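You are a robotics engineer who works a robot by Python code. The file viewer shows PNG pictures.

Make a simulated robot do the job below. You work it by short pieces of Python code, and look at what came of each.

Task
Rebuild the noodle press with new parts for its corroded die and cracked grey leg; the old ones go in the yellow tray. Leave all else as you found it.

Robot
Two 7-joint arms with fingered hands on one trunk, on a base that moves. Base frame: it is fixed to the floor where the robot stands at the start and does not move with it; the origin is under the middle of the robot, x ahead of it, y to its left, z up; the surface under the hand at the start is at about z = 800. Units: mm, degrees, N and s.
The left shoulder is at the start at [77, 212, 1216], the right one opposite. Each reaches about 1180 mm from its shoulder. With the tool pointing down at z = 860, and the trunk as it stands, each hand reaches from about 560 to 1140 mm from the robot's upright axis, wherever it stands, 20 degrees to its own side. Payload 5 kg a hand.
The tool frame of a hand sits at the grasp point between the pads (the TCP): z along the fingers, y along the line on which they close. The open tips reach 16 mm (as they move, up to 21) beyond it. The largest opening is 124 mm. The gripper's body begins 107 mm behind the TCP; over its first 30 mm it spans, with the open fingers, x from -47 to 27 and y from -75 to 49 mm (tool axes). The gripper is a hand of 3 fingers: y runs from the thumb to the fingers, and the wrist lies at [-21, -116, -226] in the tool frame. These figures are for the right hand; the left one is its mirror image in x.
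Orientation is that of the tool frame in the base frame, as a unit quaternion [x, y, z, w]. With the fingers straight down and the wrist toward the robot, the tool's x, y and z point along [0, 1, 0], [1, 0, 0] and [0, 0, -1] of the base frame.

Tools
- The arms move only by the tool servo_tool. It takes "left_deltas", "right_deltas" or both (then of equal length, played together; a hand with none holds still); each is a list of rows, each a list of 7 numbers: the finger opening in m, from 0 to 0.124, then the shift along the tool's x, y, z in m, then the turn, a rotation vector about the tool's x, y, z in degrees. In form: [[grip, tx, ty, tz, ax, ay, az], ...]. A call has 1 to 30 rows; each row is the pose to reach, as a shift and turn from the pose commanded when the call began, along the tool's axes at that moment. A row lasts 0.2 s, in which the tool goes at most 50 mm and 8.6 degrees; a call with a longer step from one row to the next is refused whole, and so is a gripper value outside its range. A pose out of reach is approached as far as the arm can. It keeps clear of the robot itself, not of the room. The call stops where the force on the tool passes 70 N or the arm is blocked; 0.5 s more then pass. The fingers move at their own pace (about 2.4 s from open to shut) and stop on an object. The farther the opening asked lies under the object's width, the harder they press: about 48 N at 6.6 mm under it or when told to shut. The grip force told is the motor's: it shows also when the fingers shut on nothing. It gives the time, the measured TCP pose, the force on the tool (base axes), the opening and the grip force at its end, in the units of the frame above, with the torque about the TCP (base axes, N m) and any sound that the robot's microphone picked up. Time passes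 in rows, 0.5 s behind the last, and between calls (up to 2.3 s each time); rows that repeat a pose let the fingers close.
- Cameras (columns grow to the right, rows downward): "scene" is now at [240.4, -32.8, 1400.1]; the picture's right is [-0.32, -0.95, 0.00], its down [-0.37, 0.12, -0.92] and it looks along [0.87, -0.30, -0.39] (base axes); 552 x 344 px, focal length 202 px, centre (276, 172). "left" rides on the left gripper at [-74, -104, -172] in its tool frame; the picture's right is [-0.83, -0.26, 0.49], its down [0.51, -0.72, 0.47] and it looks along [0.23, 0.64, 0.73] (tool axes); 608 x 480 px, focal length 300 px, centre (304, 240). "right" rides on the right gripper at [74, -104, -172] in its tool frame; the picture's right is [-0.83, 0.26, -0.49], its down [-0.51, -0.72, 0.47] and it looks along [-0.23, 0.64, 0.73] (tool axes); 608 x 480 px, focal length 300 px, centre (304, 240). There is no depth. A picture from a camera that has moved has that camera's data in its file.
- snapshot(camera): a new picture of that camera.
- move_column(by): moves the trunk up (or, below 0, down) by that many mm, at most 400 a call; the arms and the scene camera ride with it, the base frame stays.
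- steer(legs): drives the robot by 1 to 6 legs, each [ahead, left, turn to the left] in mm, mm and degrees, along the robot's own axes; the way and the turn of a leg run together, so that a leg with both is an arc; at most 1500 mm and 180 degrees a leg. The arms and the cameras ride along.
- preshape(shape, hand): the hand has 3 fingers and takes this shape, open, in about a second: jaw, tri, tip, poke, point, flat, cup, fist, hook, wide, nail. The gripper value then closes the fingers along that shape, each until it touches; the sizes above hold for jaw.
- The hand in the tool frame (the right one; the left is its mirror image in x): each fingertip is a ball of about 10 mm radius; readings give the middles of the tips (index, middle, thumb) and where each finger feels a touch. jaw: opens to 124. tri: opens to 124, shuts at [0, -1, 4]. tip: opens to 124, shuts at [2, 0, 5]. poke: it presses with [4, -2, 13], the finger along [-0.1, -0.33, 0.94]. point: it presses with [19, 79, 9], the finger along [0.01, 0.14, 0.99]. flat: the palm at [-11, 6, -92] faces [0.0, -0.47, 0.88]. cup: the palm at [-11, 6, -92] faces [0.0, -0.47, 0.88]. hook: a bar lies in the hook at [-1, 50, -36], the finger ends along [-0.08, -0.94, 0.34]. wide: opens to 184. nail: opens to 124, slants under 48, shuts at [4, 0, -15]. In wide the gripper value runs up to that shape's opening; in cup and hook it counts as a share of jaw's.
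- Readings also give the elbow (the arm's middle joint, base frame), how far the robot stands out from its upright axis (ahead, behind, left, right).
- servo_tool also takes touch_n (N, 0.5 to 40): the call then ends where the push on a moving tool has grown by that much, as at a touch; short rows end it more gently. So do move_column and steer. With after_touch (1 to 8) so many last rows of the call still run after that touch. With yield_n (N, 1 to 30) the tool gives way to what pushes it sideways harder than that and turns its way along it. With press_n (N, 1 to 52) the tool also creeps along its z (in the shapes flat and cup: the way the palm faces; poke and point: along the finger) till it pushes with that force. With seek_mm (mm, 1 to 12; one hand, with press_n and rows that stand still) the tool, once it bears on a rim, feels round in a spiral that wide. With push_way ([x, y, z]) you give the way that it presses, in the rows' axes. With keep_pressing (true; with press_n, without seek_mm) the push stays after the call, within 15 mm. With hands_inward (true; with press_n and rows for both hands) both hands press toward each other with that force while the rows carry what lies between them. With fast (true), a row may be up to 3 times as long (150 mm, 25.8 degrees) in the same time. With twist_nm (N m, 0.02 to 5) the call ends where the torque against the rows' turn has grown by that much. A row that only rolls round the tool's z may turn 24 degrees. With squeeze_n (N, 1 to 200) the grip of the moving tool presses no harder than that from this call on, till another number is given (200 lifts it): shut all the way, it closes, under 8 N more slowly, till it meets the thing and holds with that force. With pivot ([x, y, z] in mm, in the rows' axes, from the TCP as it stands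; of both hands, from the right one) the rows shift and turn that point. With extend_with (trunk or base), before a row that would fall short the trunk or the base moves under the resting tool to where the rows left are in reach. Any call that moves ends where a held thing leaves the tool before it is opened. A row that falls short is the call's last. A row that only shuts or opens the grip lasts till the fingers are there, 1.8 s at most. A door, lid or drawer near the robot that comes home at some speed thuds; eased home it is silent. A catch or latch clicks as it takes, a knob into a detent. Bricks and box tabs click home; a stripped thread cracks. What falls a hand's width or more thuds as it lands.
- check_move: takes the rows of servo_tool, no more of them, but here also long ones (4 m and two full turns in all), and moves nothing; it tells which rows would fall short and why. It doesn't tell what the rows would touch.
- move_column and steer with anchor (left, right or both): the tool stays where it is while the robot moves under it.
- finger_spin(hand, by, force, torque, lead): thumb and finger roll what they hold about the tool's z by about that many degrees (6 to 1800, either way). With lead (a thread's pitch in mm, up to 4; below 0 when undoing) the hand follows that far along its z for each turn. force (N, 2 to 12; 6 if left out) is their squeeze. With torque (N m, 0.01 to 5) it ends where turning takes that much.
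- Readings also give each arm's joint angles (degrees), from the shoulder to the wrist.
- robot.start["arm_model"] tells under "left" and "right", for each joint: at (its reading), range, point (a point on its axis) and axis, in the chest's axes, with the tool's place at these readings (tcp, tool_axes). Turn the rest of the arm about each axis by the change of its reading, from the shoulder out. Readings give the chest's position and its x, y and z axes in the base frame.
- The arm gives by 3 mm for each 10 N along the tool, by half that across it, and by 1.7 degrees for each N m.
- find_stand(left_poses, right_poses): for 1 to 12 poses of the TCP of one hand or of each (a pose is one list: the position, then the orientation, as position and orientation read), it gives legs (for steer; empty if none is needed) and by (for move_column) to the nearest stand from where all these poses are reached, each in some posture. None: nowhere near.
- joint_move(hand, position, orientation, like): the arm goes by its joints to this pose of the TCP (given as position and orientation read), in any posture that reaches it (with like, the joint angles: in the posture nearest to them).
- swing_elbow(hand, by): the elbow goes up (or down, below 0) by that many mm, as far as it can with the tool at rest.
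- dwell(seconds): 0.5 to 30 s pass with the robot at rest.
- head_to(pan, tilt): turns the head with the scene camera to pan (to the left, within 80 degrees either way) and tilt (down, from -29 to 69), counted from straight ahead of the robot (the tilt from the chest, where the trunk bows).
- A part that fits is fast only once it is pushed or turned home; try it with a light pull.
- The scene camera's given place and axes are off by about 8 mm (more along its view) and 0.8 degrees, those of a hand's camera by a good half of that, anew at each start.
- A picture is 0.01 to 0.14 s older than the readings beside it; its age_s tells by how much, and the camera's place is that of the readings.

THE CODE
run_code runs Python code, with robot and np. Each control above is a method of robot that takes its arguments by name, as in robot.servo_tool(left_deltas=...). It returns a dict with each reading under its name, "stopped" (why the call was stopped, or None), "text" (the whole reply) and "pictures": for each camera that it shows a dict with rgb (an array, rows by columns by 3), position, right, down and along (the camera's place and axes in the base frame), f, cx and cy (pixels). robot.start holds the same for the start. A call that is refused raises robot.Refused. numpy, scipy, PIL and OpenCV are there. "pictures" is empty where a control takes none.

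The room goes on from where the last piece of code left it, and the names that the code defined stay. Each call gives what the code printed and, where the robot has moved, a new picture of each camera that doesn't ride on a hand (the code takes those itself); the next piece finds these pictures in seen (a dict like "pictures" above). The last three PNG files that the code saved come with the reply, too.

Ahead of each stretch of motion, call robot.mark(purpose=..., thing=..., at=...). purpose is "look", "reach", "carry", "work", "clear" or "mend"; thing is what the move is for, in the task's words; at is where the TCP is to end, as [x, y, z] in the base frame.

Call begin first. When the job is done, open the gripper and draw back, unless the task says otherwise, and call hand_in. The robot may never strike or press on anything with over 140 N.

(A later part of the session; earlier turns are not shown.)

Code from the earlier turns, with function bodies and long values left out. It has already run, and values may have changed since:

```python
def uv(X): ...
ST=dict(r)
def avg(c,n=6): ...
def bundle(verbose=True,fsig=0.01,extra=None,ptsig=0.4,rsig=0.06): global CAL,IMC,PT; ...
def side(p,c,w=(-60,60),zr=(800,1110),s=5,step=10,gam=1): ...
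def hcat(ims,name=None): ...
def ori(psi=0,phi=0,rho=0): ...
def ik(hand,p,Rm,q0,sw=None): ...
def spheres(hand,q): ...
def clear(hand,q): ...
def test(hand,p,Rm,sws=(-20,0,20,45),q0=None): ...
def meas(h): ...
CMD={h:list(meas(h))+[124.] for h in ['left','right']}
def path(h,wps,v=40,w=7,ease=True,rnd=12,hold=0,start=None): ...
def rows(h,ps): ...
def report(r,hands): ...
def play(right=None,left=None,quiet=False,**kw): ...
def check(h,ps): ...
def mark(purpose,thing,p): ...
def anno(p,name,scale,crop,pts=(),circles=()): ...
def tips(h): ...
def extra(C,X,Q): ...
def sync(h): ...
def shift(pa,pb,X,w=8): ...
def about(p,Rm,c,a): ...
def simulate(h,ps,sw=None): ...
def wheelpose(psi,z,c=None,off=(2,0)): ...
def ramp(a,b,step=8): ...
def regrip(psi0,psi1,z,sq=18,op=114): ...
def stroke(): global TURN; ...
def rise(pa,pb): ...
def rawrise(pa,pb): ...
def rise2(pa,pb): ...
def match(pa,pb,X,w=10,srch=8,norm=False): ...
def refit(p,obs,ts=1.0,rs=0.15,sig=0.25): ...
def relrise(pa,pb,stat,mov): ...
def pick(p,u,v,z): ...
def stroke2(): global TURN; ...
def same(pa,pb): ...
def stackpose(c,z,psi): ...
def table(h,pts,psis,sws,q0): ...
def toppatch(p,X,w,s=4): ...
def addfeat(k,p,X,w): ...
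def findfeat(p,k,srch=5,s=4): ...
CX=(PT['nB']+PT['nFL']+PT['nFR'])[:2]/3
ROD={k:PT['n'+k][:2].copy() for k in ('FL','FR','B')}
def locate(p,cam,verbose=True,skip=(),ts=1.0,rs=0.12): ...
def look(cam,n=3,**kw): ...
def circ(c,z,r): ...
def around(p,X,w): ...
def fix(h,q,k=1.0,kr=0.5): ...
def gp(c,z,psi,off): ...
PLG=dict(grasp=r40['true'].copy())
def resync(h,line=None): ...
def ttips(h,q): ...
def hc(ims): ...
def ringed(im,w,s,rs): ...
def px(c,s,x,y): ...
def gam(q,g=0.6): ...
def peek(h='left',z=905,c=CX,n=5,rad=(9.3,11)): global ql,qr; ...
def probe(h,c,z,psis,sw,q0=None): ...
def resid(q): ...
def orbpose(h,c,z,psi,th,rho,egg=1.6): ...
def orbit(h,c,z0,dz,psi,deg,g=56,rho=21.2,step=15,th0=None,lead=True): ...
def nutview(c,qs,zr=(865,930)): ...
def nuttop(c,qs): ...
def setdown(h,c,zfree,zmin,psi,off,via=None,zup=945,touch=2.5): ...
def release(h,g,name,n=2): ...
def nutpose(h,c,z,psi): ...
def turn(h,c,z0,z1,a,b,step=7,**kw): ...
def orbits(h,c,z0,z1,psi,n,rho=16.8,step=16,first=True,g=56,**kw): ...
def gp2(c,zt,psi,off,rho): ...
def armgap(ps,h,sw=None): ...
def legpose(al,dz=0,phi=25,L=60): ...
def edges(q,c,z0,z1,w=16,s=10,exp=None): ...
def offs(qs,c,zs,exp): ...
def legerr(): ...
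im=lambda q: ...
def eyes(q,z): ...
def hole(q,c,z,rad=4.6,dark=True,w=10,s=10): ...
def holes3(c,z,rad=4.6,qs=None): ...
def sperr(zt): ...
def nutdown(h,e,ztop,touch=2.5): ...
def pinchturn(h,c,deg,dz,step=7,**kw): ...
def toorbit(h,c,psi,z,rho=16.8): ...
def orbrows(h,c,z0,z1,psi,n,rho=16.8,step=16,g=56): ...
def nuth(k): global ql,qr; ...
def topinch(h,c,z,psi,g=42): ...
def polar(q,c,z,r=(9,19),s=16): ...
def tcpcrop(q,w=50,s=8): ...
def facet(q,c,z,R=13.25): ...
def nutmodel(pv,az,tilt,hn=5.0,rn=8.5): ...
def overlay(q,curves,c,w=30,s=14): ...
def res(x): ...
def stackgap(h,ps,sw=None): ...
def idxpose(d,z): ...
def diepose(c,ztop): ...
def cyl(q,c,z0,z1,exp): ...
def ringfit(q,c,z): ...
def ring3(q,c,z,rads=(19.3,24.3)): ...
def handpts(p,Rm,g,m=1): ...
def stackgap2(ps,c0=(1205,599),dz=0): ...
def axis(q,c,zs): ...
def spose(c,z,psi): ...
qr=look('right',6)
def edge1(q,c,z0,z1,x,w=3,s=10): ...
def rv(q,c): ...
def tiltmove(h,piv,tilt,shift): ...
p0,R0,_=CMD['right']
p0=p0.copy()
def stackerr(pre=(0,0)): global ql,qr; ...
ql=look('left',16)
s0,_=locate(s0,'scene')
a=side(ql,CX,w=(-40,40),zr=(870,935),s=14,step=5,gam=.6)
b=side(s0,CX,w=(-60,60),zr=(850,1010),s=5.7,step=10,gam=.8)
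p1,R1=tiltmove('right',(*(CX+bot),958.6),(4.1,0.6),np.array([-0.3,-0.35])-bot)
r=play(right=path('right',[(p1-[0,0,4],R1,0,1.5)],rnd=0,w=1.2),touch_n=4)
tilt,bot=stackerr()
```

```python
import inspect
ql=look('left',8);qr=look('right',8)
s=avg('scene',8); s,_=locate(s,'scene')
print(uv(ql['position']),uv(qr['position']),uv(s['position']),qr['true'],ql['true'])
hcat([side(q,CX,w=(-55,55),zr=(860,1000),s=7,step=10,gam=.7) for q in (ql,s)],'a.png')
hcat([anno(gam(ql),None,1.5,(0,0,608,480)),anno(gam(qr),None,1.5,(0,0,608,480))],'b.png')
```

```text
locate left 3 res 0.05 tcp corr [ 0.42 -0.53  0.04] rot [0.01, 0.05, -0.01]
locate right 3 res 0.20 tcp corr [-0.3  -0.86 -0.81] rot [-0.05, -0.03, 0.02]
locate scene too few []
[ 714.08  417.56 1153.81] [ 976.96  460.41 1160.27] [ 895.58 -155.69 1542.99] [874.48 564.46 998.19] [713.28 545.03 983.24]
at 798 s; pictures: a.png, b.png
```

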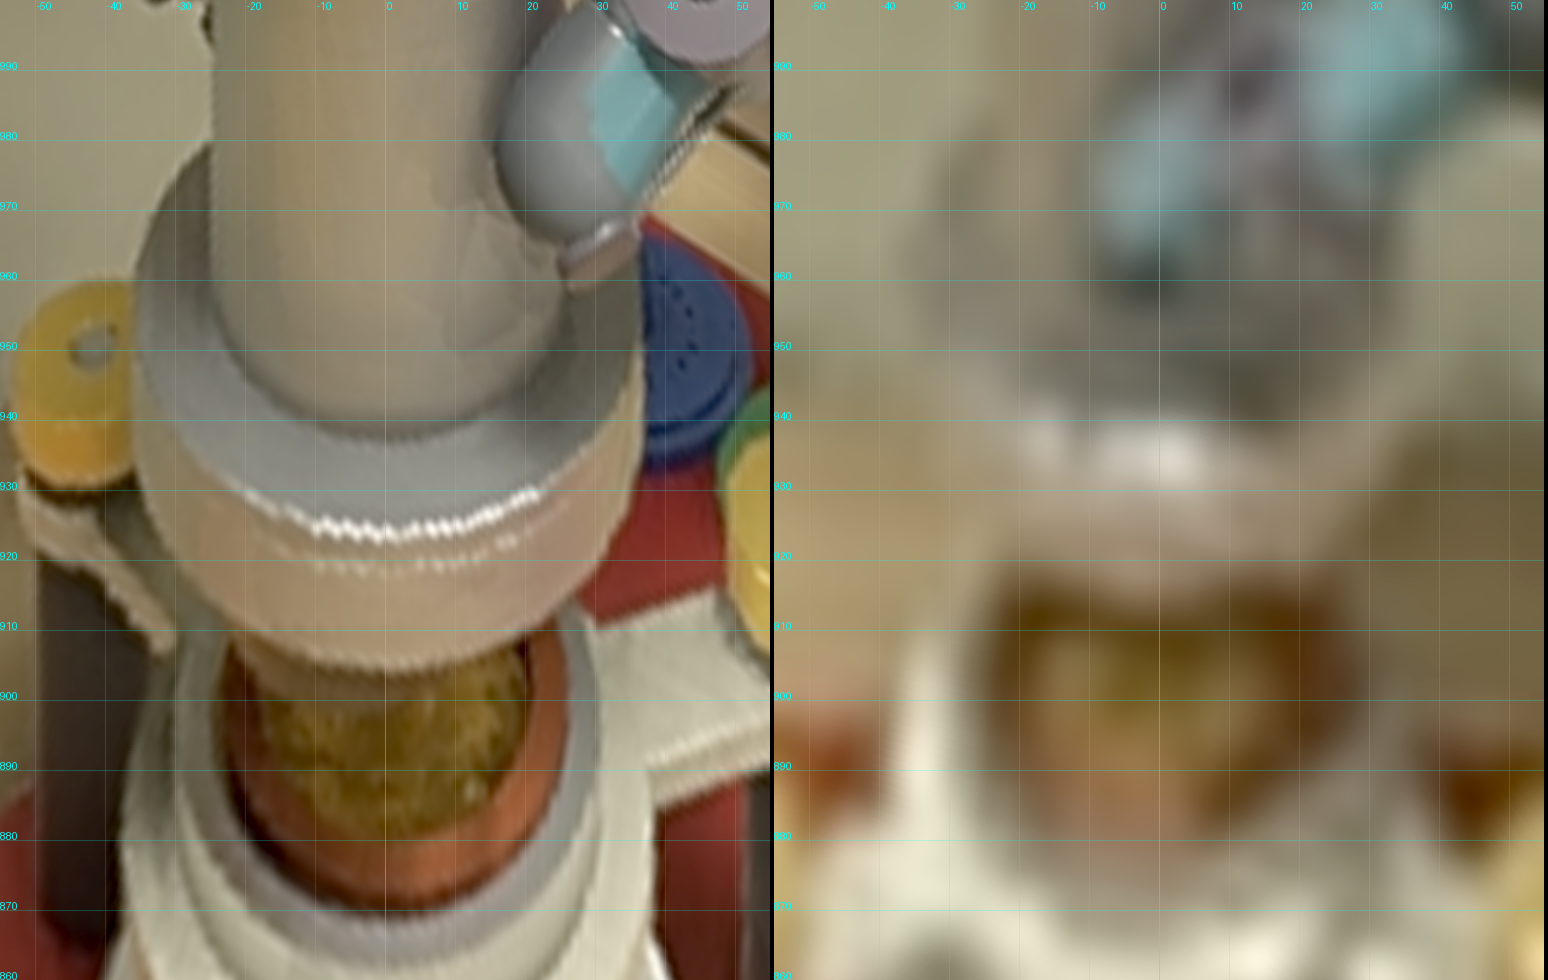

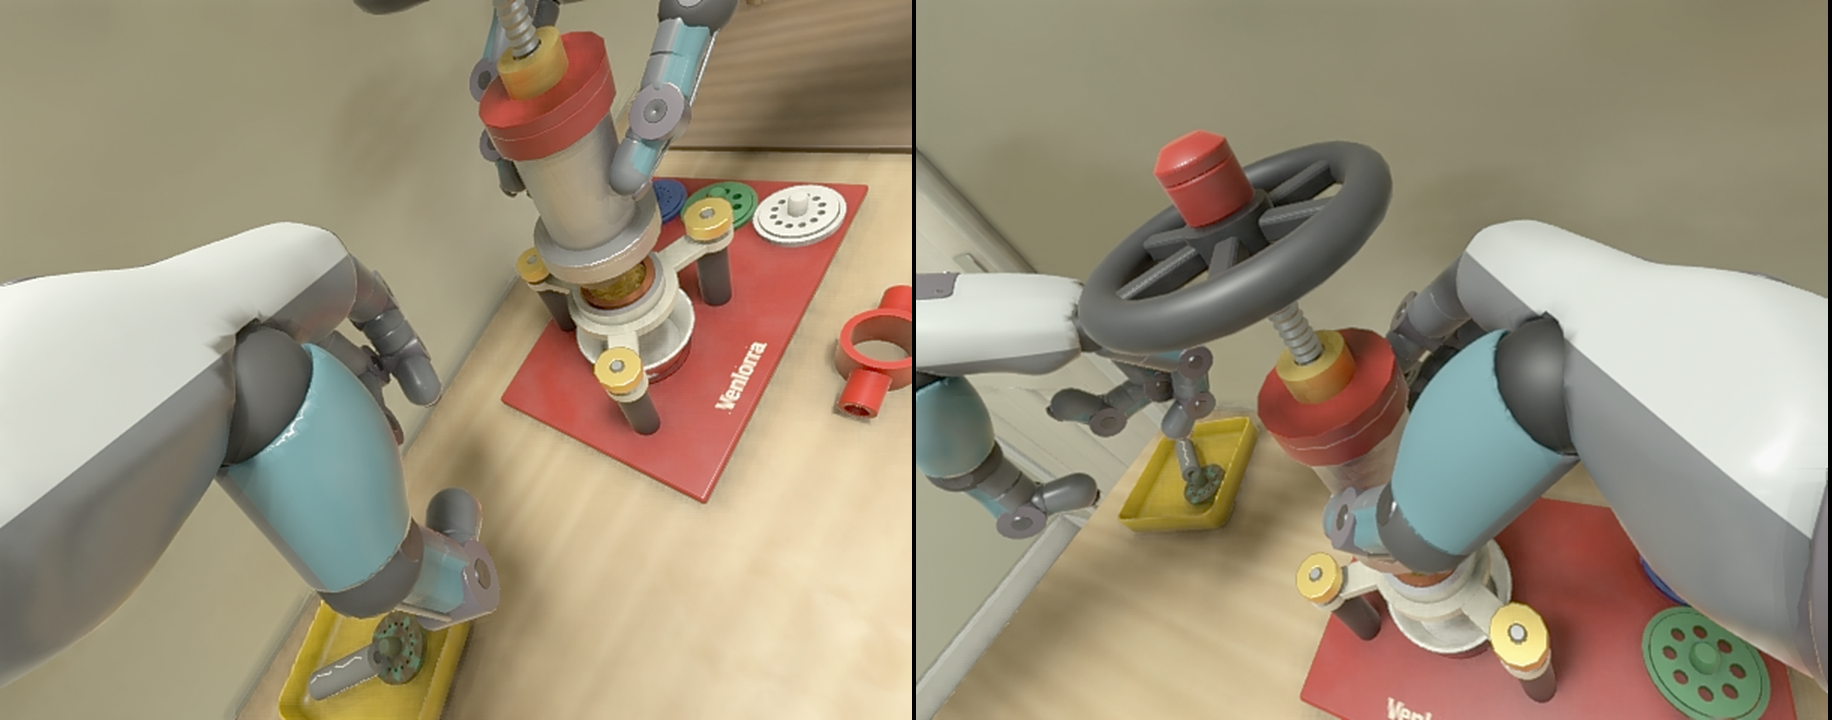

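```python
print(ST['left_fingertips'],ST['left_joint angles'],ST['right_joint angles'],uv(ST['right_wrist_force']))
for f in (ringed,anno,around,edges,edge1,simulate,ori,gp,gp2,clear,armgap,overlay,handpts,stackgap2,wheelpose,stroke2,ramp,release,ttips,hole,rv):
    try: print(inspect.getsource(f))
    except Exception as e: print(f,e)
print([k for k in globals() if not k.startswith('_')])
a=anno(gam(ql),None,14,around(ql,(CX[0],CX[1],912),34))
b=anno(gam(qr),None,14,around(qr,(CX[0],CX[1],912),34))
hcat([a,b],'a.png')
```

```text
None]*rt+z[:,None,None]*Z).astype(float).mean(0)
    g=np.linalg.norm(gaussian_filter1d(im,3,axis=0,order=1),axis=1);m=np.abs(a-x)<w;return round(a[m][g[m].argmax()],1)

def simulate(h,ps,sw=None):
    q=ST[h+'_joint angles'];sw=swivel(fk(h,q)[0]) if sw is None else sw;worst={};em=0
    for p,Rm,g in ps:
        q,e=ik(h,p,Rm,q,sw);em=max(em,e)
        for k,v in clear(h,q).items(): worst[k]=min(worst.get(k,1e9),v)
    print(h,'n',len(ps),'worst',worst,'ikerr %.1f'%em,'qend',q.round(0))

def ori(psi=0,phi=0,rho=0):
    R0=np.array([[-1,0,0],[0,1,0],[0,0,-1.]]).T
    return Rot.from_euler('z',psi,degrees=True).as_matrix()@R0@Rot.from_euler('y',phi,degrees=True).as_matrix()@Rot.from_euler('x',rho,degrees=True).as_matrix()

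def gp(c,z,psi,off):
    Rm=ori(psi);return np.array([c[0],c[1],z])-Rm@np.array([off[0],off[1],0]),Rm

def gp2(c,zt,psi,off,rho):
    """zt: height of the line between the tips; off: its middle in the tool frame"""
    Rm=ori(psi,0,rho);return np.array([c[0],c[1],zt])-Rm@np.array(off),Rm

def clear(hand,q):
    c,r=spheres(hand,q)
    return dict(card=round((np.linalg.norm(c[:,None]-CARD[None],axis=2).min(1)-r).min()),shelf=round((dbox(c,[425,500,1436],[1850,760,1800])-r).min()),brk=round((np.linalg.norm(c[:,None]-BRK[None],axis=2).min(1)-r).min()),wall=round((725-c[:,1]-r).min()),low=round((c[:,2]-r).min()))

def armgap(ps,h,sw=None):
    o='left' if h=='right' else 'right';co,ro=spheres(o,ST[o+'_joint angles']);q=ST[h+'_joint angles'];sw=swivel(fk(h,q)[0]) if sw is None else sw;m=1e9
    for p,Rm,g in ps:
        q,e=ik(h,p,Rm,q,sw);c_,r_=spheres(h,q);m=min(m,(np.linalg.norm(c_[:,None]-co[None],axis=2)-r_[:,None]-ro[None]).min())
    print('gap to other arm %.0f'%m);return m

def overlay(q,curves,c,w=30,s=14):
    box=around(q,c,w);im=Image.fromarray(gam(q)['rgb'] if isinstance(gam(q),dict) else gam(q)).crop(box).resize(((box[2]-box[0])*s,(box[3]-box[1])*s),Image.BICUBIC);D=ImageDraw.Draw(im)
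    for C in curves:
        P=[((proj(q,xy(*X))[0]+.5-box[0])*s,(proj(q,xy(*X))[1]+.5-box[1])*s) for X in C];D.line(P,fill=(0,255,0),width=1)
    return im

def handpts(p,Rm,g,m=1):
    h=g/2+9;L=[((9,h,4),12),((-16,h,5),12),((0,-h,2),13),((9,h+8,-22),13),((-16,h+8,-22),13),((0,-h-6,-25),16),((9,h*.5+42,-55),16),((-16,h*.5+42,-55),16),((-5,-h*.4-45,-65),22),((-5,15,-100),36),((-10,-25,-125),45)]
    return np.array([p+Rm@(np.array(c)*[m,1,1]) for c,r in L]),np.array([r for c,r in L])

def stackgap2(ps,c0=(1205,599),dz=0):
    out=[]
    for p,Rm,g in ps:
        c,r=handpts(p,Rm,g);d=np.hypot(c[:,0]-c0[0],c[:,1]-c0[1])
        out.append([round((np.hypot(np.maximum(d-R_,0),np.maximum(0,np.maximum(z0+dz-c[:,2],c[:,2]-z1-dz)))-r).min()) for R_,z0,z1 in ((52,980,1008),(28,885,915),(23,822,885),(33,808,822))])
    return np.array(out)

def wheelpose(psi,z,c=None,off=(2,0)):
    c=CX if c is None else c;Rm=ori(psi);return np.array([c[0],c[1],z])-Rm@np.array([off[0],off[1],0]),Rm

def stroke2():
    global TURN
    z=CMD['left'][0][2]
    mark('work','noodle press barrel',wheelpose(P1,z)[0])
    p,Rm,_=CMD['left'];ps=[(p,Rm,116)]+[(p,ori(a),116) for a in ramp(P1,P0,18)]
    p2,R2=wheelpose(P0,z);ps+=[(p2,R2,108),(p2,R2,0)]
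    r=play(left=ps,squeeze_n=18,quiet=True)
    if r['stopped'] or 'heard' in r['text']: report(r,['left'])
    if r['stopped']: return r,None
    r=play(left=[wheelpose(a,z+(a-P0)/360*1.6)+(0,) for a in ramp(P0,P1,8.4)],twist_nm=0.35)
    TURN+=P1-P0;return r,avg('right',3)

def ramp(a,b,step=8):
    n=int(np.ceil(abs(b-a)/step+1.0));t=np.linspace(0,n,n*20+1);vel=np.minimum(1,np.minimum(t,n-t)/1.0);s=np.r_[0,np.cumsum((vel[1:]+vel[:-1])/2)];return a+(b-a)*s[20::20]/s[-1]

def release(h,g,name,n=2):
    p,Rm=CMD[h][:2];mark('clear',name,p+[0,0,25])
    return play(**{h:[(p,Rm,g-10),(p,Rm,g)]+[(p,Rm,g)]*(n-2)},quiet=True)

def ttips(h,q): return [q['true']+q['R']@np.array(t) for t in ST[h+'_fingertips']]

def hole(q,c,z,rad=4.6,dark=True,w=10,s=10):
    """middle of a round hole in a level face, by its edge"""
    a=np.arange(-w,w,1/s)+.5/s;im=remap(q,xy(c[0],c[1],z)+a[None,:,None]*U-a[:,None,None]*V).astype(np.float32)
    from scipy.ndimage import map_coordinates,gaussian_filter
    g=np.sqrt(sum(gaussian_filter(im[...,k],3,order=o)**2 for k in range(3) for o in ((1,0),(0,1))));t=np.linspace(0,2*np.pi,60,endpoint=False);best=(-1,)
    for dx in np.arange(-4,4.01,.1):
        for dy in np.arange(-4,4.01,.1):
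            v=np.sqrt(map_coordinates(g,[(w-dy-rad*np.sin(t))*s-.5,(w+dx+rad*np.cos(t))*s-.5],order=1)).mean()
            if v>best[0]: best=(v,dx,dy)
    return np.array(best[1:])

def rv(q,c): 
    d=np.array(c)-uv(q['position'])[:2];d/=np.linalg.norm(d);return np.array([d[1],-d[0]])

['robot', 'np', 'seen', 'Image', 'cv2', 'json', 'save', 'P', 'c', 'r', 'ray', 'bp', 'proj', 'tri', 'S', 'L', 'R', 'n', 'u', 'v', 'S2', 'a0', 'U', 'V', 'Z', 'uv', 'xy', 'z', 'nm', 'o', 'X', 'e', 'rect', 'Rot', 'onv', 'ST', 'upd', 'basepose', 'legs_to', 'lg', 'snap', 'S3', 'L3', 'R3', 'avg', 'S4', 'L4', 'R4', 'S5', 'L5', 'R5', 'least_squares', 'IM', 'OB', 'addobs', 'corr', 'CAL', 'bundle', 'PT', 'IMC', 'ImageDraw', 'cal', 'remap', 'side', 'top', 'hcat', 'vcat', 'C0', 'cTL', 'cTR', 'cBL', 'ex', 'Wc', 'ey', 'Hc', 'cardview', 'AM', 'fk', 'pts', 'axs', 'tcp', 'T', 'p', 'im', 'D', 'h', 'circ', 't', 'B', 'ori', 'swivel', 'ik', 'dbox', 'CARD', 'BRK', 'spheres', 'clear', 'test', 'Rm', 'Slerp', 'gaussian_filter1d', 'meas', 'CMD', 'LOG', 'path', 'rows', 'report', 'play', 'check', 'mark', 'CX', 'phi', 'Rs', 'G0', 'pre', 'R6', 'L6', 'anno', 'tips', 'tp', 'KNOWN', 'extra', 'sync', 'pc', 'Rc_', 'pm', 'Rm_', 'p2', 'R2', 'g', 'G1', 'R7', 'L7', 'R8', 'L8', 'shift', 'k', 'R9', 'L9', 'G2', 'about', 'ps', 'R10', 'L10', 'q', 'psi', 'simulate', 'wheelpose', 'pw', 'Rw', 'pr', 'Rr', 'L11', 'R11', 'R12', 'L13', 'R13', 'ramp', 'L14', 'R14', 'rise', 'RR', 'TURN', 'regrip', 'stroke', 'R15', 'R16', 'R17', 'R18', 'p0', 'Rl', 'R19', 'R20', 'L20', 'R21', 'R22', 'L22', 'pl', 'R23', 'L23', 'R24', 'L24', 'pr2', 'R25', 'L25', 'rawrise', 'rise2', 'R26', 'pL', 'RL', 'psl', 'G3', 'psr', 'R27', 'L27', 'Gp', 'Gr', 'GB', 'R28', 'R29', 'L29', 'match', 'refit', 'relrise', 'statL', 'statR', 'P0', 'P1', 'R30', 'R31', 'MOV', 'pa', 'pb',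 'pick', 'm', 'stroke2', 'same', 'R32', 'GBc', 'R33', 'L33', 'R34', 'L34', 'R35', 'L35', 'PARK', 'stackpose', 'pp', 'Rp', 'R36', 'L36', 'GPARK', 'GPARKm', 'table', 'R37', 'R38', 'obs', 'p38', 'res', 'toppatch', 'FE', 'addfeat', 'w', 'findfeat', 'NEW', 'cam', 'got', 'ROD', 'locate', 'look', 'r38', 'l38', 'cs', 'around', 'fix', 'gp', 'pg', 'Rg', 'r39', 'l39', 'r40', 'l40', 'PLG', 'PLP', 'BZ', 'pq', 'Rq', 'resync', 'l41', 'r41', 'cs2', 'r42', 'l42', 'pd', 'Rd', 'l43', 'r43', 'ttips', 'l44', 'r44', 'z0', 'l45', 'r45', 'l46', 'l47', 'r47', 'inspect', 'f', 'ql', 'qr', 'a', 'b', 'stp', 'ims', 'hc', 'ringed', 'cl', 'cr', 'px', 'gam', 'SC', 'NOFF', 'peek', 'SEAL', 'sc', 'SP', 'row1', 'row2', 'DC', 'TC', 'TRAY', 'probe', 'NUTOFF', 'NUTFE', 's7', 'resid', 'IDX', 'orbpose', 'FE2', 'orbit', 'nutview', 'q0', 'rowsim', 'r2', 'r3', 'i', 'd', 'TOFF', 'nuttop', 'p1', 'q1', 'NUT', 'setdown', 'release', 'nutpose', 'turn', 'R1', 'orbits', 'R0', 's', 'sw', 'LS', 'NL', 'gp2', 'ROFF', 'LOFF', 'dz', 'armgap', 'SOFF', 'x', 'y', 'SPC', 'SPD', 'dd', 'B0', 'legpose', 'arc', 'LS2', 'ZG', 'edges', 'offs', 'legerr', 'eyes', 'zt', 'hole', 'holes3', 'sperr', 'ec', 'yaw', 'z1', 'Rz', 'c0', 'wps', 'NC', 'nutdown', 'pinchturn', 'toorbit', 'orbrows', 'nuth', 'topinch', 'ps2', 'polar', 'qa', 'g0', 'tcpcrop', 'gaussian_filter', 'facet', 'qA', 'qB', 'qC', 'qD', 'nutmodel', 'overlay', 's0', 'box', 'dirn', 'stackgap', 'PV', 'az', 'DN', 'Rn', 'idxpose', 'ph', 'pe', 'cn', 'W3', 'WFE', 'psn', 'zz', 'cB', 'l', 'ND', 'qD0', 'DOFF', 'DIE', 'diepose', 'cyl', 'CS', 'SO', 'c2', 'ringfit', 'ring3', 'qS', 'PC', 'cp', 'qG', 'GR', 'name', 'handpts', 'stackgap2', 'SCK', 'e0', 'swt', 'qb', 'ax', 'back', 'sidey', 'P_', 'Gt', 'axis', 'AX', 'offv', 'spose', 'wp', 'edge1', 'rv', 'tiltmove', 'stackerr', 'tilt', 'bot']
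at 798 s; pictures: a.png
```

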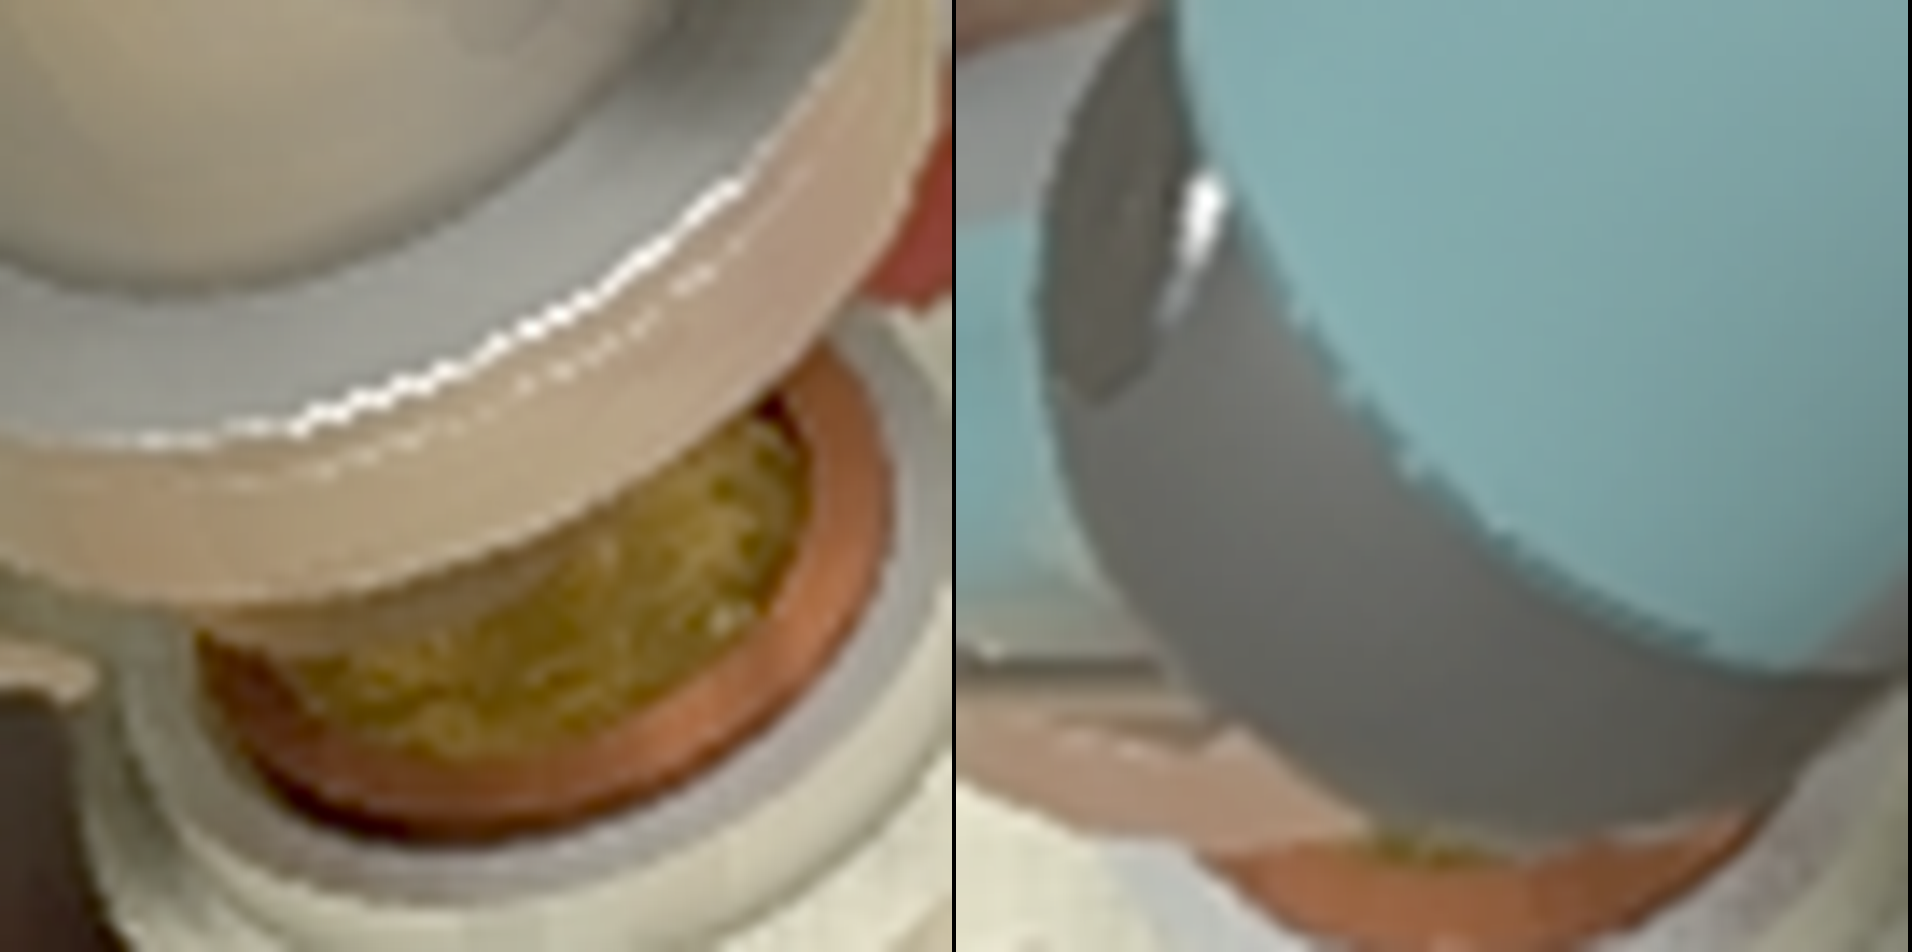

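```python
print(ST['left_fingertips'],ST['left_joint angles'],ST['right_joint angles'],uv(ST['right_wrist_force']))
CAMO=np.array([-74,-104,-172.]);CA=np.array([[-0.83,-0.26,0.49],[0.51,-0.72,0.47],[0.23,0.64,0.73]])
def camtest(p,Rm,sw):
    c=p+Rm@CAMO;o=[]
    for X in ((CX[0],CX[1],915),(CX[0],CX[1],1000)):
        d=CA@(Rm.T@(np.array(X)-c));o.append((round(304+300*d[0]/d[2]),round(240+300*d[1]/d[2])))
    q,e=ik('left',p,Rm,ST['left_joint angles'],sw)
    return np.round(c),o,round(e,1),clear('left',q),np.round(q).astype(int).tolist()
print(camtest(CMD['left'][0],CMD['left'][1],25))
for psi,phi,rho,p in [(-35,0,0,(714,546,870)),(-35,0,0,(740,600,850)),(-60,0,0,(740,590,850)),(-35,-20,0,(740,580,860)),(-35,-40,0,(750,580,870)),(-20,-40,0,(750,590,870)),(0,-40,0,(760,600,870)),(0,-60,0,(780,600,900)),(-35,0,20,(740,590,860))]:
    for sw in (25,45): print(psi,phi,rho,p,sw,camtest(np.array(p,float),ori(psi,phi,rho),sw),np.round(ori(psi,phi,rho)[:,2],2))
```

```text
[[-4.7, 32.3, -14.2], [12.6, -4.6, -56.7], [-1.6, -34.0, -16.0]] [102.3, 37.1, -121.1, 80.1, 94.7, -27.0, 8.0] [55.9, 28.7, -52.5, 75.6, -103.0, 35.6, -144.2] [-0.02 -1.   -9.2 ]
(array([ 716.,  417., 1157.]), [(406, 178), (380, 112)], np.float64(0.0), {'card': 122, 'shelf': 137, 'brk': 180, 'wall': 129, 'low': 1049}, [102, 37, -121, 80, 94, -27, 9])
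-35 0 0 (714, 546, 870) 25 (array([ 715.,  418., 1042.]), [(369, 79), (314, -64)], np.float64(0.0), {'card': 62, 'shelf': 213, 'brk': 253, 'wall': 128, 'low': 934}, [92, 34, -119, 72, 91, -21, 6]) [ 0.  0. -1.]
-35 0 0 (714, 546, 870) 45 (array([ 715.,  418., 1042.]), [(369, 79), (314, -64)], np.float64(0.0), {'card': 79, 'shelf': 178, 'brk': 219, 'wall': 128, 'low': 934}, [102, 27, -141, 72, 119, -9, -6]) [ 0.  0. -1.]
-35 0 0 (740, 600, 850) 25 (array([ 741.,  472., 1022.]), [(416, 76), (361, -145)], np.float64(0.0), {'card': 59, 'shelf': 212, 'brk': 244, 'wall': 74, 'low': 914}, [88, 26, -118, 57, 108, -23, -10]) [ 0.  0. -1.]
-35 0 0 (740, 600, 850) 45 (array([ 741.,  472., 1022.]), [(416, 76), (361, -145)], np.float64(0.0), {'card': 78, 'shelf': 181, 'brk': 216, 'wall': 74, 'low': 914}, [96, 20, -138, 57, 142, -14, -27]) [ 0.  0. -1.]
-60 0 0 (740, 590, 850) 25 (array([ 687.,  474., 1022.]), [(321, 84), (242, -65)], np.float64(0.0), {'card': 67, 'shelf': 209, 'brk': 239, 'wall': 87, 'low': 914}, [86, 23, -116, 47, 142, -37, -64]) [ 0.  0. -1.]
-60 0 0 (740, 590, 850) 45 (array([ 687.,  474., 1022.]), [(321, 84), (242, -65)], np.float64(0.0), {'card': 80, 'shelf': 190, 'brk': 220, 'wall': 87, 'low': 914}, [91, 20, -132, 47, 164, -34, -73]) [ 0.  0. -1.]
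-35 -20 0 (740, 580, 860) 25 (array([ 689.,  489., 1047.]), [(421, 134), (443, -19)], np.float64(0.0), {'card': 69, 'shelf': 221, 'brk': 251, 'wall': 74, 'low': 916}, [85, 26, -116, 48, 150, -35, -40]) [ 0.28 -0.2  -0.94]
-35 -20 0 (740, 580, 860) 45 (array([ 689.,  489., 1047.]), [(421, 134), (443, -19)], np.float64(0.0), {'card': 76, 'shelf': 208, 'brk': 240, 'wall': 74, 'low': 916}, [89, 24, -126, 48, 164, -33, -47]) [ 0.28 -0.2  -0.94]
-35 -40 0 (750, 580, 870) 25 (array([ 646.,  526., 1049.]), [(418, 192), (476, 84)], np.float64(0.0), {'card': 27, 'shelf': 263, 'brk': 254, 'wall': 58, 'low': 907}, [76, 13, -106, 13, 164, -65, -48]) [ 0.53 -0.37 -0.77]
-35 -40 0 (750, 580, 870) 45 (array([ 646.,  526., 1049.]), [(418, 192), (476, 84)], np.float64(0.1), {'card': 28, 'shelf': 263, 'brk': 254, 'wall': 58, 'low': 907}, [76, 13, -106, 13, 164, -65, -48]) [ 0.53 -0.37 -0.77]
-20 -40 0 (750, 590, 870) 25 (array([ 664.,  511., 1049.]), [(461, 225), (543, 113)], np.float64(0.0), {'card': 58, 'shelf': 259, 'brk': 276, 'wall': 62, 'low': 907}, [80, 26, -109, 42, 164, -38, -36]) [ 0.6  -0.22 -0.77]
-20 -40 0 (750, 590, 870) 45 (array([ 664.,  511., 1049.]), [(461, 225), (543, 113)], np.float64(0.1), {'card': 58, 'shelf': 259, 'brk': 276, 'wall': 62, 'low': 907}, [80, 26, -109, 42, 164, -38, -36]) [ 0.6  -0.22 -0.77]
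0 -40 0 (760, 600, 870) 25 (array([ 706.,  496., 1049.]), [(498, 286), (621, 170)], np.float64(0.0), {'card': 39, 'shelf': 258, 'brk': 296, 'wall': 74, 'low': 907}, [84, 31, -116, 60, 161, -10, -16]) [ 0.64  0.   -0.77]
0 -40 0 (760, 600, 870) 45 (array([ 706.,  496., 1049.]), [(498, 286), (621, 170)], np.float64(0.1), {'card': 40, 'shelf': 257, 'brk': 294, 'wall': 74, 'low': 907}, [85, 31, -117, 60, 164, -10, -18]) [ 0.64  0.   -0.77]
0 -60 0 (780, 600, 900) 25 (array([ 668.,  496., 1050.]), [(426, 338), (526, 268)], np.float64(0.1), {'card': 37, 'shelf': 325, 'brk': 332, 'wall': 74, 'low': 909}, [69, 33, -88, 55, 164, -23, -26]) [ 0.87  0.   -0.5 ]
0 -60 0 (780, 600, 900) 45 (array([ 668.,  496., 1050.]), [(426, 338), (526, 268)], np.float64(0.2), {'card': 37, 'shelf': 325, 'brk': 331, 'wall': 74, 'low': 909}, [69, 33, -88, 55, 164, -22, -26]) [ 0.87  0.   -0.5 ]
-35 0 20 (740, 590, 860) 25 (array([ 778.,  516., 1057.]), [(417, 84), (407, -148)], np.float64(0.0), {'card': 92, 'shelf': 177, 'brk': 206, 'wall': 57, 'low': 913}, [88, 16, -117, 42, 111, -48, -13]) [-0.2  -0.28 -0.94]
-35 0 20 (740, 590, 860) 45 (array([ 778.,  516., 1057.]), [(417, 84), (407, -148)], np.float64(0.0), {'card': 111, 'shelf': 156, 'brk': 188, 'wall': 57, 'low': 913}, [93, 11, -137, 42, 134, -42, -19]) [-0.2  -0.28 -0.94]
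at 798 s; pictures: none, as the robot has not moved
```

```python
p=np.array([722,552,848.]);Rm=ori(-40)
ps=path('left',[(p,Rm,44)],v=30)
simulate('left',ps);armgap(ps,'left')
mark('look','plunger of the noodle press',p)
r=play(left=ps)
ql=look('left',8)
print(uv(ql['position']))
hcat([side(ql,CX,w=(-55,55),zr=(860,1000),s=7,step=10,gam=.7),anno(gam(ql),None,1.5,(0,0,608,480))],'a.png')
```

```text
left n 7 worst {'card': 50, 'shelf': 142, 'brk': 185, 'wall': 122, 'low': 912} ikerr 0.0 qend [  89.   32. -118.   67.  105.  -21.  -11.]
gap to other arm 164
t 800.2 stopped None
  > right_touch: [[6.7, 23.7, 2.9], [-14.6, 22.1, 4.5], [0.3, -24.3, 2.6]]
  > left joints allow a turn about the tool's z of: [0.0, 0.0]
left pos [719.41 550.66 848.7 ] -cmd [-2.59 -1.34  0.7 ] rot [-0.11, 0.0, -0.23] F [ 0.04 -0.22 -0.5 ] T [0.03, -0.0, -0.01] gap 44.0 grip 0.0
   tips [[-4.7, 32.3, -14.2], [12.6, -4.6, -56.7], [-2.9, -34.0, -15.7]] q [88, 33, -115, 68, 102, -23, -11] sw 22 {'card': 48, 'shelf': 229, 'brk': 267, 'wall': 124, 'low': 913} chest [ 881.54 -286.83 1382.2 ]
locate left 4 res 0.11 tcp corr [ 0.26 -1.84 -0.44] rot [-0.03, 0.04, -0.04]
[ 708.28  422.54 1018.49]
at 800 s; pictures: scene, a.png
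```

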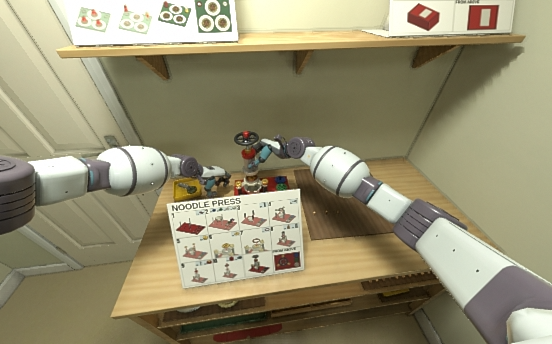

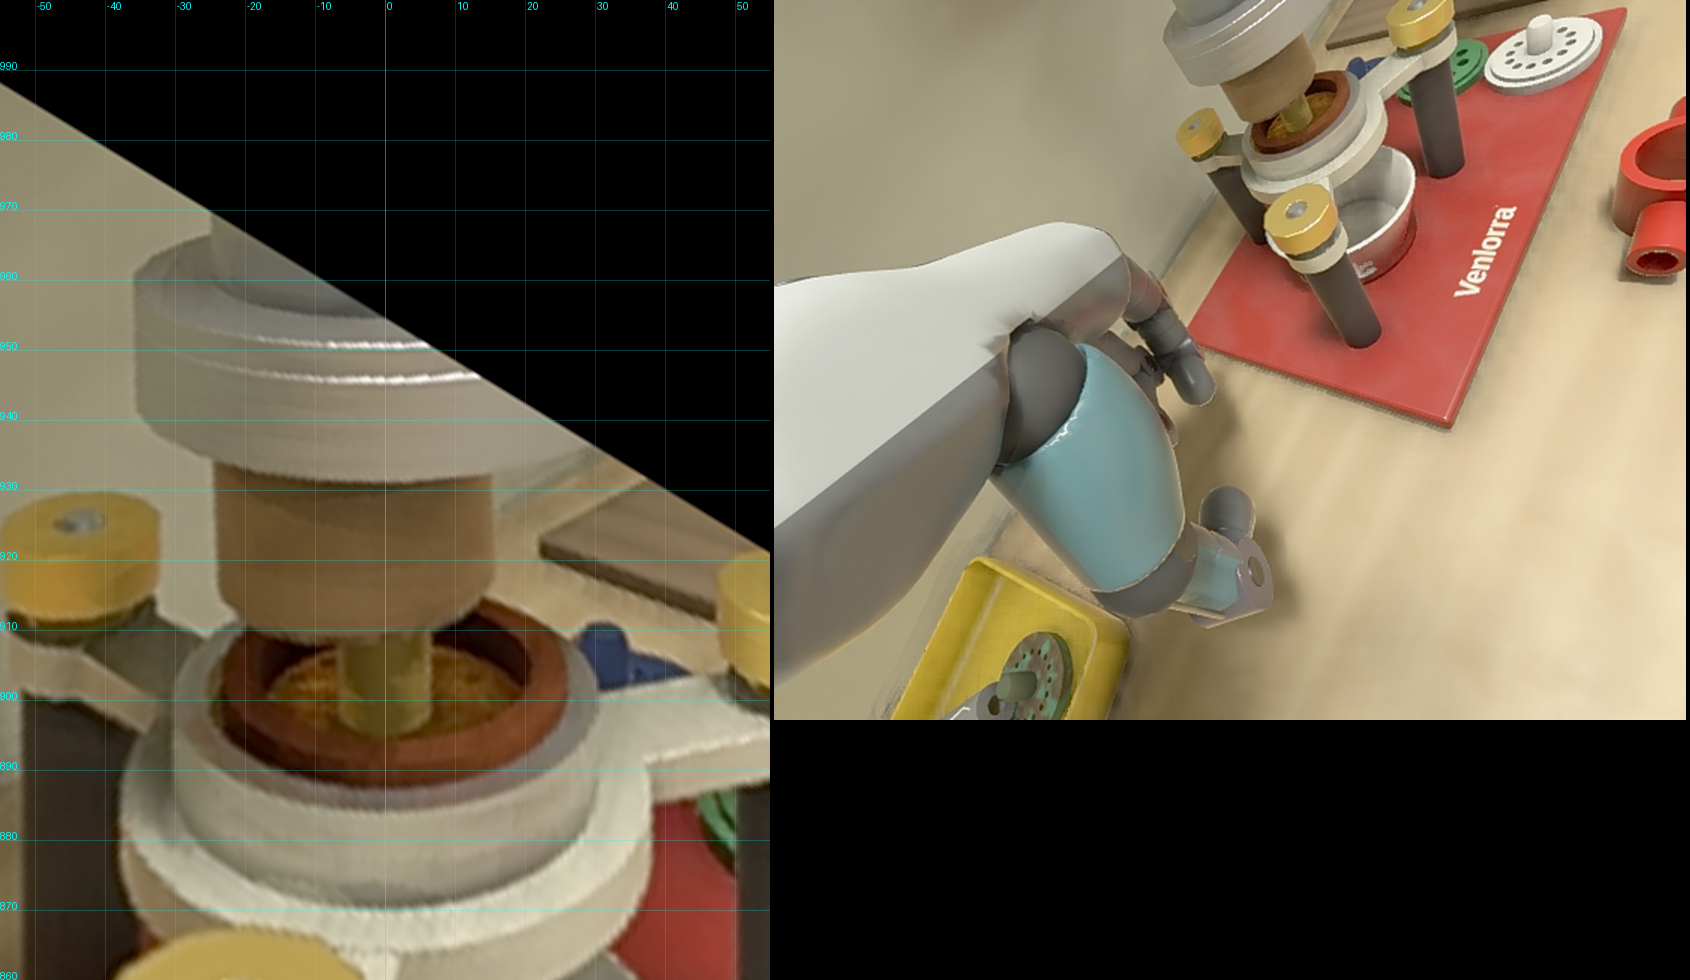

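```python
for z in (920,925,930):print(z,edges(ql,CX,z-1.5,z+1.5,w=30,exp=20))
print('collar',edges(ql,CX,944,950,w=42,exp=37))
print([j['range'] for j in robot.start['arm_model']['left']['joints']] if 'joints' in robot.start['arm_model']['left'] else robot.start['arm_model']['left'])
for psi in (-15,0,15):
  for phi in (-40,-50,-60):
    for sw in (25,45,60):
        Rm=ori(psi,phi);p=np.array([CX[0],CX[1]+2,924])-Rm@np.array([-3.5,-1,-14])
        print(psi,phi,sw,camtest(p,Rm,sw))
```

```text
920 (np.float64(0.8000000000004377), np.float64(42.90000000000061), array([ 0.65, -0.76]))
925 (np.float64(0.5500000000004341), np.float64(44.000000000000625), array([ 0.65, -0.76]))
930 (np.float64(-1.7999999999995993), np.float64(39.50000000000056), array([ 0.65, -0.76]))
collar (np.float64(-0.6499999999994159), np.float64(70.200000000001), array([ 0.65, -0.76]))
{'at': [75.18, 49.56, -19.3, 128.87, 53.72, -109.05, 42.99], 'range': [[-66.0, 170.0], [-23.0, 147.0], [-147.0, 147.0], [2.0, 144.0], [-164.0, 164.0], [-115.0, 115.0], [-172.0, 172.0]], 'point': [[20.0, 127.9, 0.0], [20.0, 211.7, 0.0], [110.0, 320.9, -23.8], [337.4, 568.1, -48.9], [363.6, 493.5, 73.6], [358.7, 299.9, 303.1], [408.9, 299.9, 280.7]], 'axis': [[0.0, -1.0, 0.0], [0.2558, 0.0, 0.9667], [-0.6271, -0.761, 0.1659], [0.6099, -0.6123, -0.5032], [0.0163, 0.6445, -0.7644], [-0.2778, -0.7315, -0.6227], [-0.9132, 0.0, 0.4074]], 'slides': [False, False, False, False, False, False, False], 'tcp': [569.1, 278.6, 161.9], 'tool_axes': [[0.0, 1.0, -0.0001], [0.875, 0.0001, 0.4842], [0.4842, -0.0001, -0.875]]}
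-15 -40 25 (array([ 803.,  479., 1090.]), [(292, 304), (315, 209)], np.float64(0.0), {'card': 47, 'shelf': 218, 'brk': 251, 'wall': 92, 'low': 948}, [88, 25, -118, 63, 162, -16, -20])
-15 -40 45 (array([ 803.,  479., 1090.]), [(292, 304), (315, 209)], np.float64(0.1), {'card': 48, 'shelf': 216, 'brk': 249, 'wall': 92, 'low': 948}, [89, 25, -119, 63, 164, -16, -21])
-15 -40 60 (array([ 803.,  479., 1090.]), [(292, 304), (315, 209)], np.float64(0.2), {'card': 48, 'shelf': 216, 'brk': 249, 'wall': 92, 'low': 948}, [89, 25, -119, 63, 164, -16, -21])
-15 -50 25 (array([ 775.,  486., 1080.]), [(289, 305), (340, 209)], np.float64(0.1), {'card': 14, 'shelf': 259, 'brk': 290, 'wall': 89, 'low': 937}, [80, 26, -106, 58, 164, -24, -25])
-15 -50 45 (array([ 775.,  486., 1080.]), [(289, 305), (340, 209)], np.float64(0.2), {'card': 14, 'shelf': 259, 'brk': 289, 'wall': 89, 'low': 937}, [80, 26, -106, 58, 164, -24, -25])
-15 -50 60 (array([ 775.,  486., 1080.]), [(289, 305), (340, 209)], np.float64(0.2), {'card': 14, 'shelf': 259, 'brk': 289, 'wall': 89, 'low': 937}, [80, 26, -106, 58, 164, -24, -25])
-15 -60 25 (array([ 750.,  493., 1064.]), [(287, 305), (361, 213)], np.float64(0.1), {'card': -10, 'shelf': 301, 'brk': 314, 'wall': 87, 'low': 923}, [72, 26, -93, 52, 164, -32, -27])
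-15 -60 45 (array([ 750.,  493., 1064.]), [(287, 305), (361, 213)], np.float64(0.2), {'card': -10, 'shelf': 300, 'brk': 314, 'wall': 87, 'low': 923}, [72, 26, -93, 52, 164, -32, -27])
-15 -60 60 (array([ 750.,  493., 1064.]), [(287, 305), (361, 213)], np.float64(0.3), {'card': -10, 'shelf': 300, 'brk': 314, 'wall': 87, 'low': 923}, [72, 26, -93, 52, 164, -32, -27])
0 -40 25 (array([ 828.,  463., 1090.]), [(291, 305), (314, 209)], np.float64(0.0), {'card': 29, 'shelf': 227, 'brk': 264, 'wall': 107, 'low': 948}, [90, 27, -120, 73, 52, -6, 100])
0 -40 45 (array([ 828.,  463., 1090.]), [(291, 305), (314, 209)], np.float64(0.1), {'card': 43, 'shelf': 206, 'brk': 246, 'wall': 107, 'low': 948}, [95, 24, -130, 73, -12, -4, 172])
0 -40 60 (array([ 828.,  463., 1090.]), [(291, 305), (314, 209)], np.float64(0.2), {'card': 43, 'shelf': 206, 'brk': 246, 'wall': 107, 'low': 948}, [95, 24, -131, 73, -12, -4, 172])
0 -50 25 (array([ 799.,  463., 1080.]), [(289, 305), (339, 209)], np.float64(0.1), {'card': -1, 'shelf': 263, 'brk': 298, 'wall': 107, 'low': 937}, [83, 29, -112, 70, 164, -2, -14])
0 -50 45 (array([ 799.,  463., 1080.]), [(289, 305), (339, 209)], np.float64(0.2), {'card': -1, 'shelf': 263, 'brk': 297, 'wall': 107, 'low': 937}, [83, 29, -112, 70, 164, -2, -14])
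0 -50 60 (array([ 799.,  463., 1080.]), [(289, 305), (339, 209)], np.float64(0.3), {'card': -1, 'shelf': 263, 'brk': 297, 'wall': 107, 'low': 937}, [83, 29, -112, 70, 164, -2, -14])
0 -60 25 (array([ 774.,  463., 1064.]), [(287, 305), (360, 213)], np.float64(0.1), {'card': -28, 'shelf': 318, 'brk': 350, 'wall': 107, 'low': 923}, [71, 31, -94, 67, 164, -9, -21])
0 -60 45 (array([ 774.,  463., 1064.]), [(287, 305), (360, 213)], np.float64(0.3), {'card': -28, 'shelf': 318, 'brk': 350, 'wall': 107, 'low': 923}, [71, 31, -94, 67, 164, -9, -21])
0 -60 60 (array([ 774.,  463., 1064.]), [(287, 305), (360, 213)], np.float64(0.4), {'card': -28, 'shelf': 318, 'brk': 350, 'wall': 107, 'low': 923}, [71, 31, -94, 67, 164, -9, -21])
15 -40 25 (array([ 856.,  454., 1090.]), [(290, 305), (313, 209)], np.float64(0.0), {'card': 20, 'shelf': 235, 'brk': 274, 'wall': 124, 'low': 948}, [91, 27, -121, 79, 18, -23, 144])
15 -40 45 (array([ 856.,  454., 1090.]), [(290, 305), (313, 209)], np.float64(0.0), {'card': 38, 'shelf': 200, 'brk': 245, 'wall': 124, 'low': 948}, [99, 20, -137, 79, 4, -21, 172])
15 -40 60 (array([ 856.,  454., 1090.]), [(290, 305), (313, 209)], np.float64(0.1), {'card': 38, 'shelf': 200, 'brk': 245, 'wall': 124, 'low': 948}, [99, 20, -137, 79, 4, -21, 172])
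15 -50 25 (array([ 829.,  447., 1080.]), [(288, 305), (338, 209)], np.float64(0.1), {'card': 3, 'shelf': 242, 'brk': 284, 'wall': 126, 'low': 937}, [92, 26, -128, 78, 164, 20, 6])
15 -50 45 (array([ 829.,  447., 1080.]), [(288, 305), (338, 209)], np.float64(0.0), {'card': 18, 'shelf': 214, 'brk': 257, 'wall': 126, 'low': 937}, [98, 20, -141, 78, 153, 23, 29])
15 -50 60 (array([ 829.,  447., 1080.]), [(288, 305), (338, 209)], np.float64(0.0), {'card': 22, 'shelf': 204, 'brk': 248, 'wall': 126, 'low': 937}, [101, 17, -147, 78, 150, 25, 38])
15 -60 25 (array([ 804.,  440., 1064.]), [(286, 305), (359, 212)], np.float64(0.0), {'card': -34, 'shelf': 281, 'brk': 321, 'wall': 128, 'low': 923}, [86, 29, -121, 76, 139, 20, 29])
15 -60 45 (array([ 804.,  440., 1064.]), [(286, 305), (359, 212)], np.float64(0.0), {'card': -8, 'shelf': 232, 'brk': 279, 'wall': 128, 'low': 923}, [95, 21, -141, 76, 134, 29, 51])
15 -60 60 (array([ 804.,  440., 1064.]), [(286, 305), (359, 212)], np.float64(0.0), {'card': -1, 'shelf': 219, 'brk': 269, 'wall': 128, 'low': 923}, [98, 18, -147, 76, 134, 32, 57])
at 800 s; pictures: none, as the robot has not moved
```

```python
ims=[]
for nm in ('l38','r38','l39','l40','qG','qS'):
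    q=globals()[nm];print(nm,uv(q['position']))
    ims.append(side(q,CX,w=(-40,40),zr=(880,1010),s=5,step=10,gam=.8))
hcat(ims[:4],'a.png')
print([k for k in IMC] if isinstance(IMC,dict) else len(IMC))
print(PLG)
```

```text
l38 [ 714.11  374.62 1232.58]
r38 [ 989.23  401.91 1231.52]
l39 [ 713.66  374.73 1233.93]
l40 [ 713.67  374.58 1233.82]
qG [1257.45  449.55 1012.07]
qS [703.65 475.15 969.79]
['R5', 'L5', 'L4', 'R4', 'L3', 'R3', 'L', 'R', 'S5', 'S3', 'S', 'R6', 'L6', 'R38', 'L36', 'L23', 'L11', 'R36', 'R35', 'R27', 'L13', 'Lseal', 'Lsealpark', 'Rsealpark', 'Lsealfree', 'Ldie', 'Rdie', 'S7', 'Ltray', 'LnutFL', 'RnutFL', 'LnutFL0', 'RnutFL0', 'RnutFLup', 'LnutFLheld', 'LnutFLlift', 'RnutB', 'LnutB', 'LnutBheld', 'LnutBlift', 'RnutFR', 'RnutFRh', 'LnutFR0', 'RnutFR0', 'RnutFRheld', 'RnutFRlift', 'Lbare', 'Rnutpark', 'Rspheld', 'Lspheld', 'Rsplift', 'Lsplift', 'LrodFL', 'RrodFL', 'Loldheld', 'Loldlift', 'Roldlift', 'Lnewheld']
{'grasp': array([872.01, 563.11, 975.93]), 'park': array([1371.23,  409.33,  869.5 ]), 'R': array([[-1.  ,  0.09,  0.  ],
       [ 0.09,  1.  ,  0.  ],
       [ 0.  ,  0.  , -1.  ]]), 'pic': {'position': array([1227.7, -501.9, 1041.7]), 'right': array([ 0.8 , -0.34,  0.49]), 'down': array([-0.09, -0.88, -0.47]), 'along': array([ 0.59,  0.33, -0.73]), 'f': 299.8, 'cx': 304.0, 'cy': 240.0, 'age_s': 0.044, 'rgb': array([[[156,  39,  40],
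        [155,  39,  40],
        [152,  37,  38],
        ...,
        [112, 106,  76],
        [111, 105,  76],
        [110, 105,  75]],

       [[156,  39,  40],
        [154,  38,  39],
        [152,  36,  37],
        ...,
        [110, 105,  76],
        [111, 105,  76],
        [110, 104,  75]],

       [[157,  40,  41],
        [155,  39,  39],
        [154,  37,  38],
        ...,
        [111, 106,  76],
        [110, 105,  75],
        [110, 105,  75]],

       ...,

       [[159, 144, 123],
        [159, 144, 122],
        [159, 144, 122],
        ...,
        [157, 154, 120],
        [157, 155, 121],
        [158, 155, 121]],

       [[161, 146, 124],
        [159, 144, 123],
        [159, 144, 122],
        ...,
        [158, 154, 121],
        [158, 155, 121],
        [158, 155, 120]],

       [[161, 146, 123],
        [160, 144, 123],
        [160, 144, 122],
        ...,
        [158, 155, 121],
        [159, 155, 121],
        [159, 155, 121]]], shape=(480, 608, 3), dtype=uint8)}, 'o': array([-4.29,  1.92, -8.52]), 'grip': {'position': array([1229.26, -505.11, 1045.34]), 'right': array([ 0.79, -0.35,  0.5 ]), 'down': array([-0.09, -0.87, -0.48]), 'along': array([ 0.6 ,  0.34, -0.72]), 'f': np.float64(299.8018180918485), 'cx': 304.0, 'cy': 240.0, 'age_s': 0.047, 'rgb': array([[[142,  33,  33],
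        [140,  33,  32],
        [138,  32,  31],
        ...,
        [101,  97,  69],
        [102,  96,  69],
        [101,  95,  68]],

       [[141,  32,  32],
        [139,  31,  31],
        [137,  30,  29],
        ...,
        [101,  96,  69],
        [101,  96,  68],
        [101,  96,  69]],

       [[142,  34,  33],
        [140,  32,  31],
        [137,  31,  30],
        ...,
        [101,  96,  69],
        [100,  95,  68],
        [101,  96,  70]],

       ...,

       [[146, 131, 112],
        [146, 132, 112],
        [145, 131, 111],
        ...,
        [144, 141, 110],
        [145, 141, 110],
        [145, 141, 110]],

       [[146, 131, 112],
        [146, 132, 112],
        [145, 131, 111],
        ...,
        [144, 140, 110],
        [145, 141, 110],
        [145, 141, 111]],

       [[146, 132, 112],
        [146, 133, 112],
        [145, 132, 111],
        ...,
        [144, 141, 111],
        [145, 141, 110],
        [146, 141, 111]]], shape=(480, 608, 3), dtype=uint8), 'tcp': array([1353.2, -470.6,  869. ]), 'true': array([1372.81,  409.88,  869.  ]), 'R': array([[-1.  ,  0.09, -0.  ],
       [ 0.09,  1.  ,  0.  ],
       [ 0.  ,  0.  , -1.  ]])}}
at 800 s; pictures: a.png
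```

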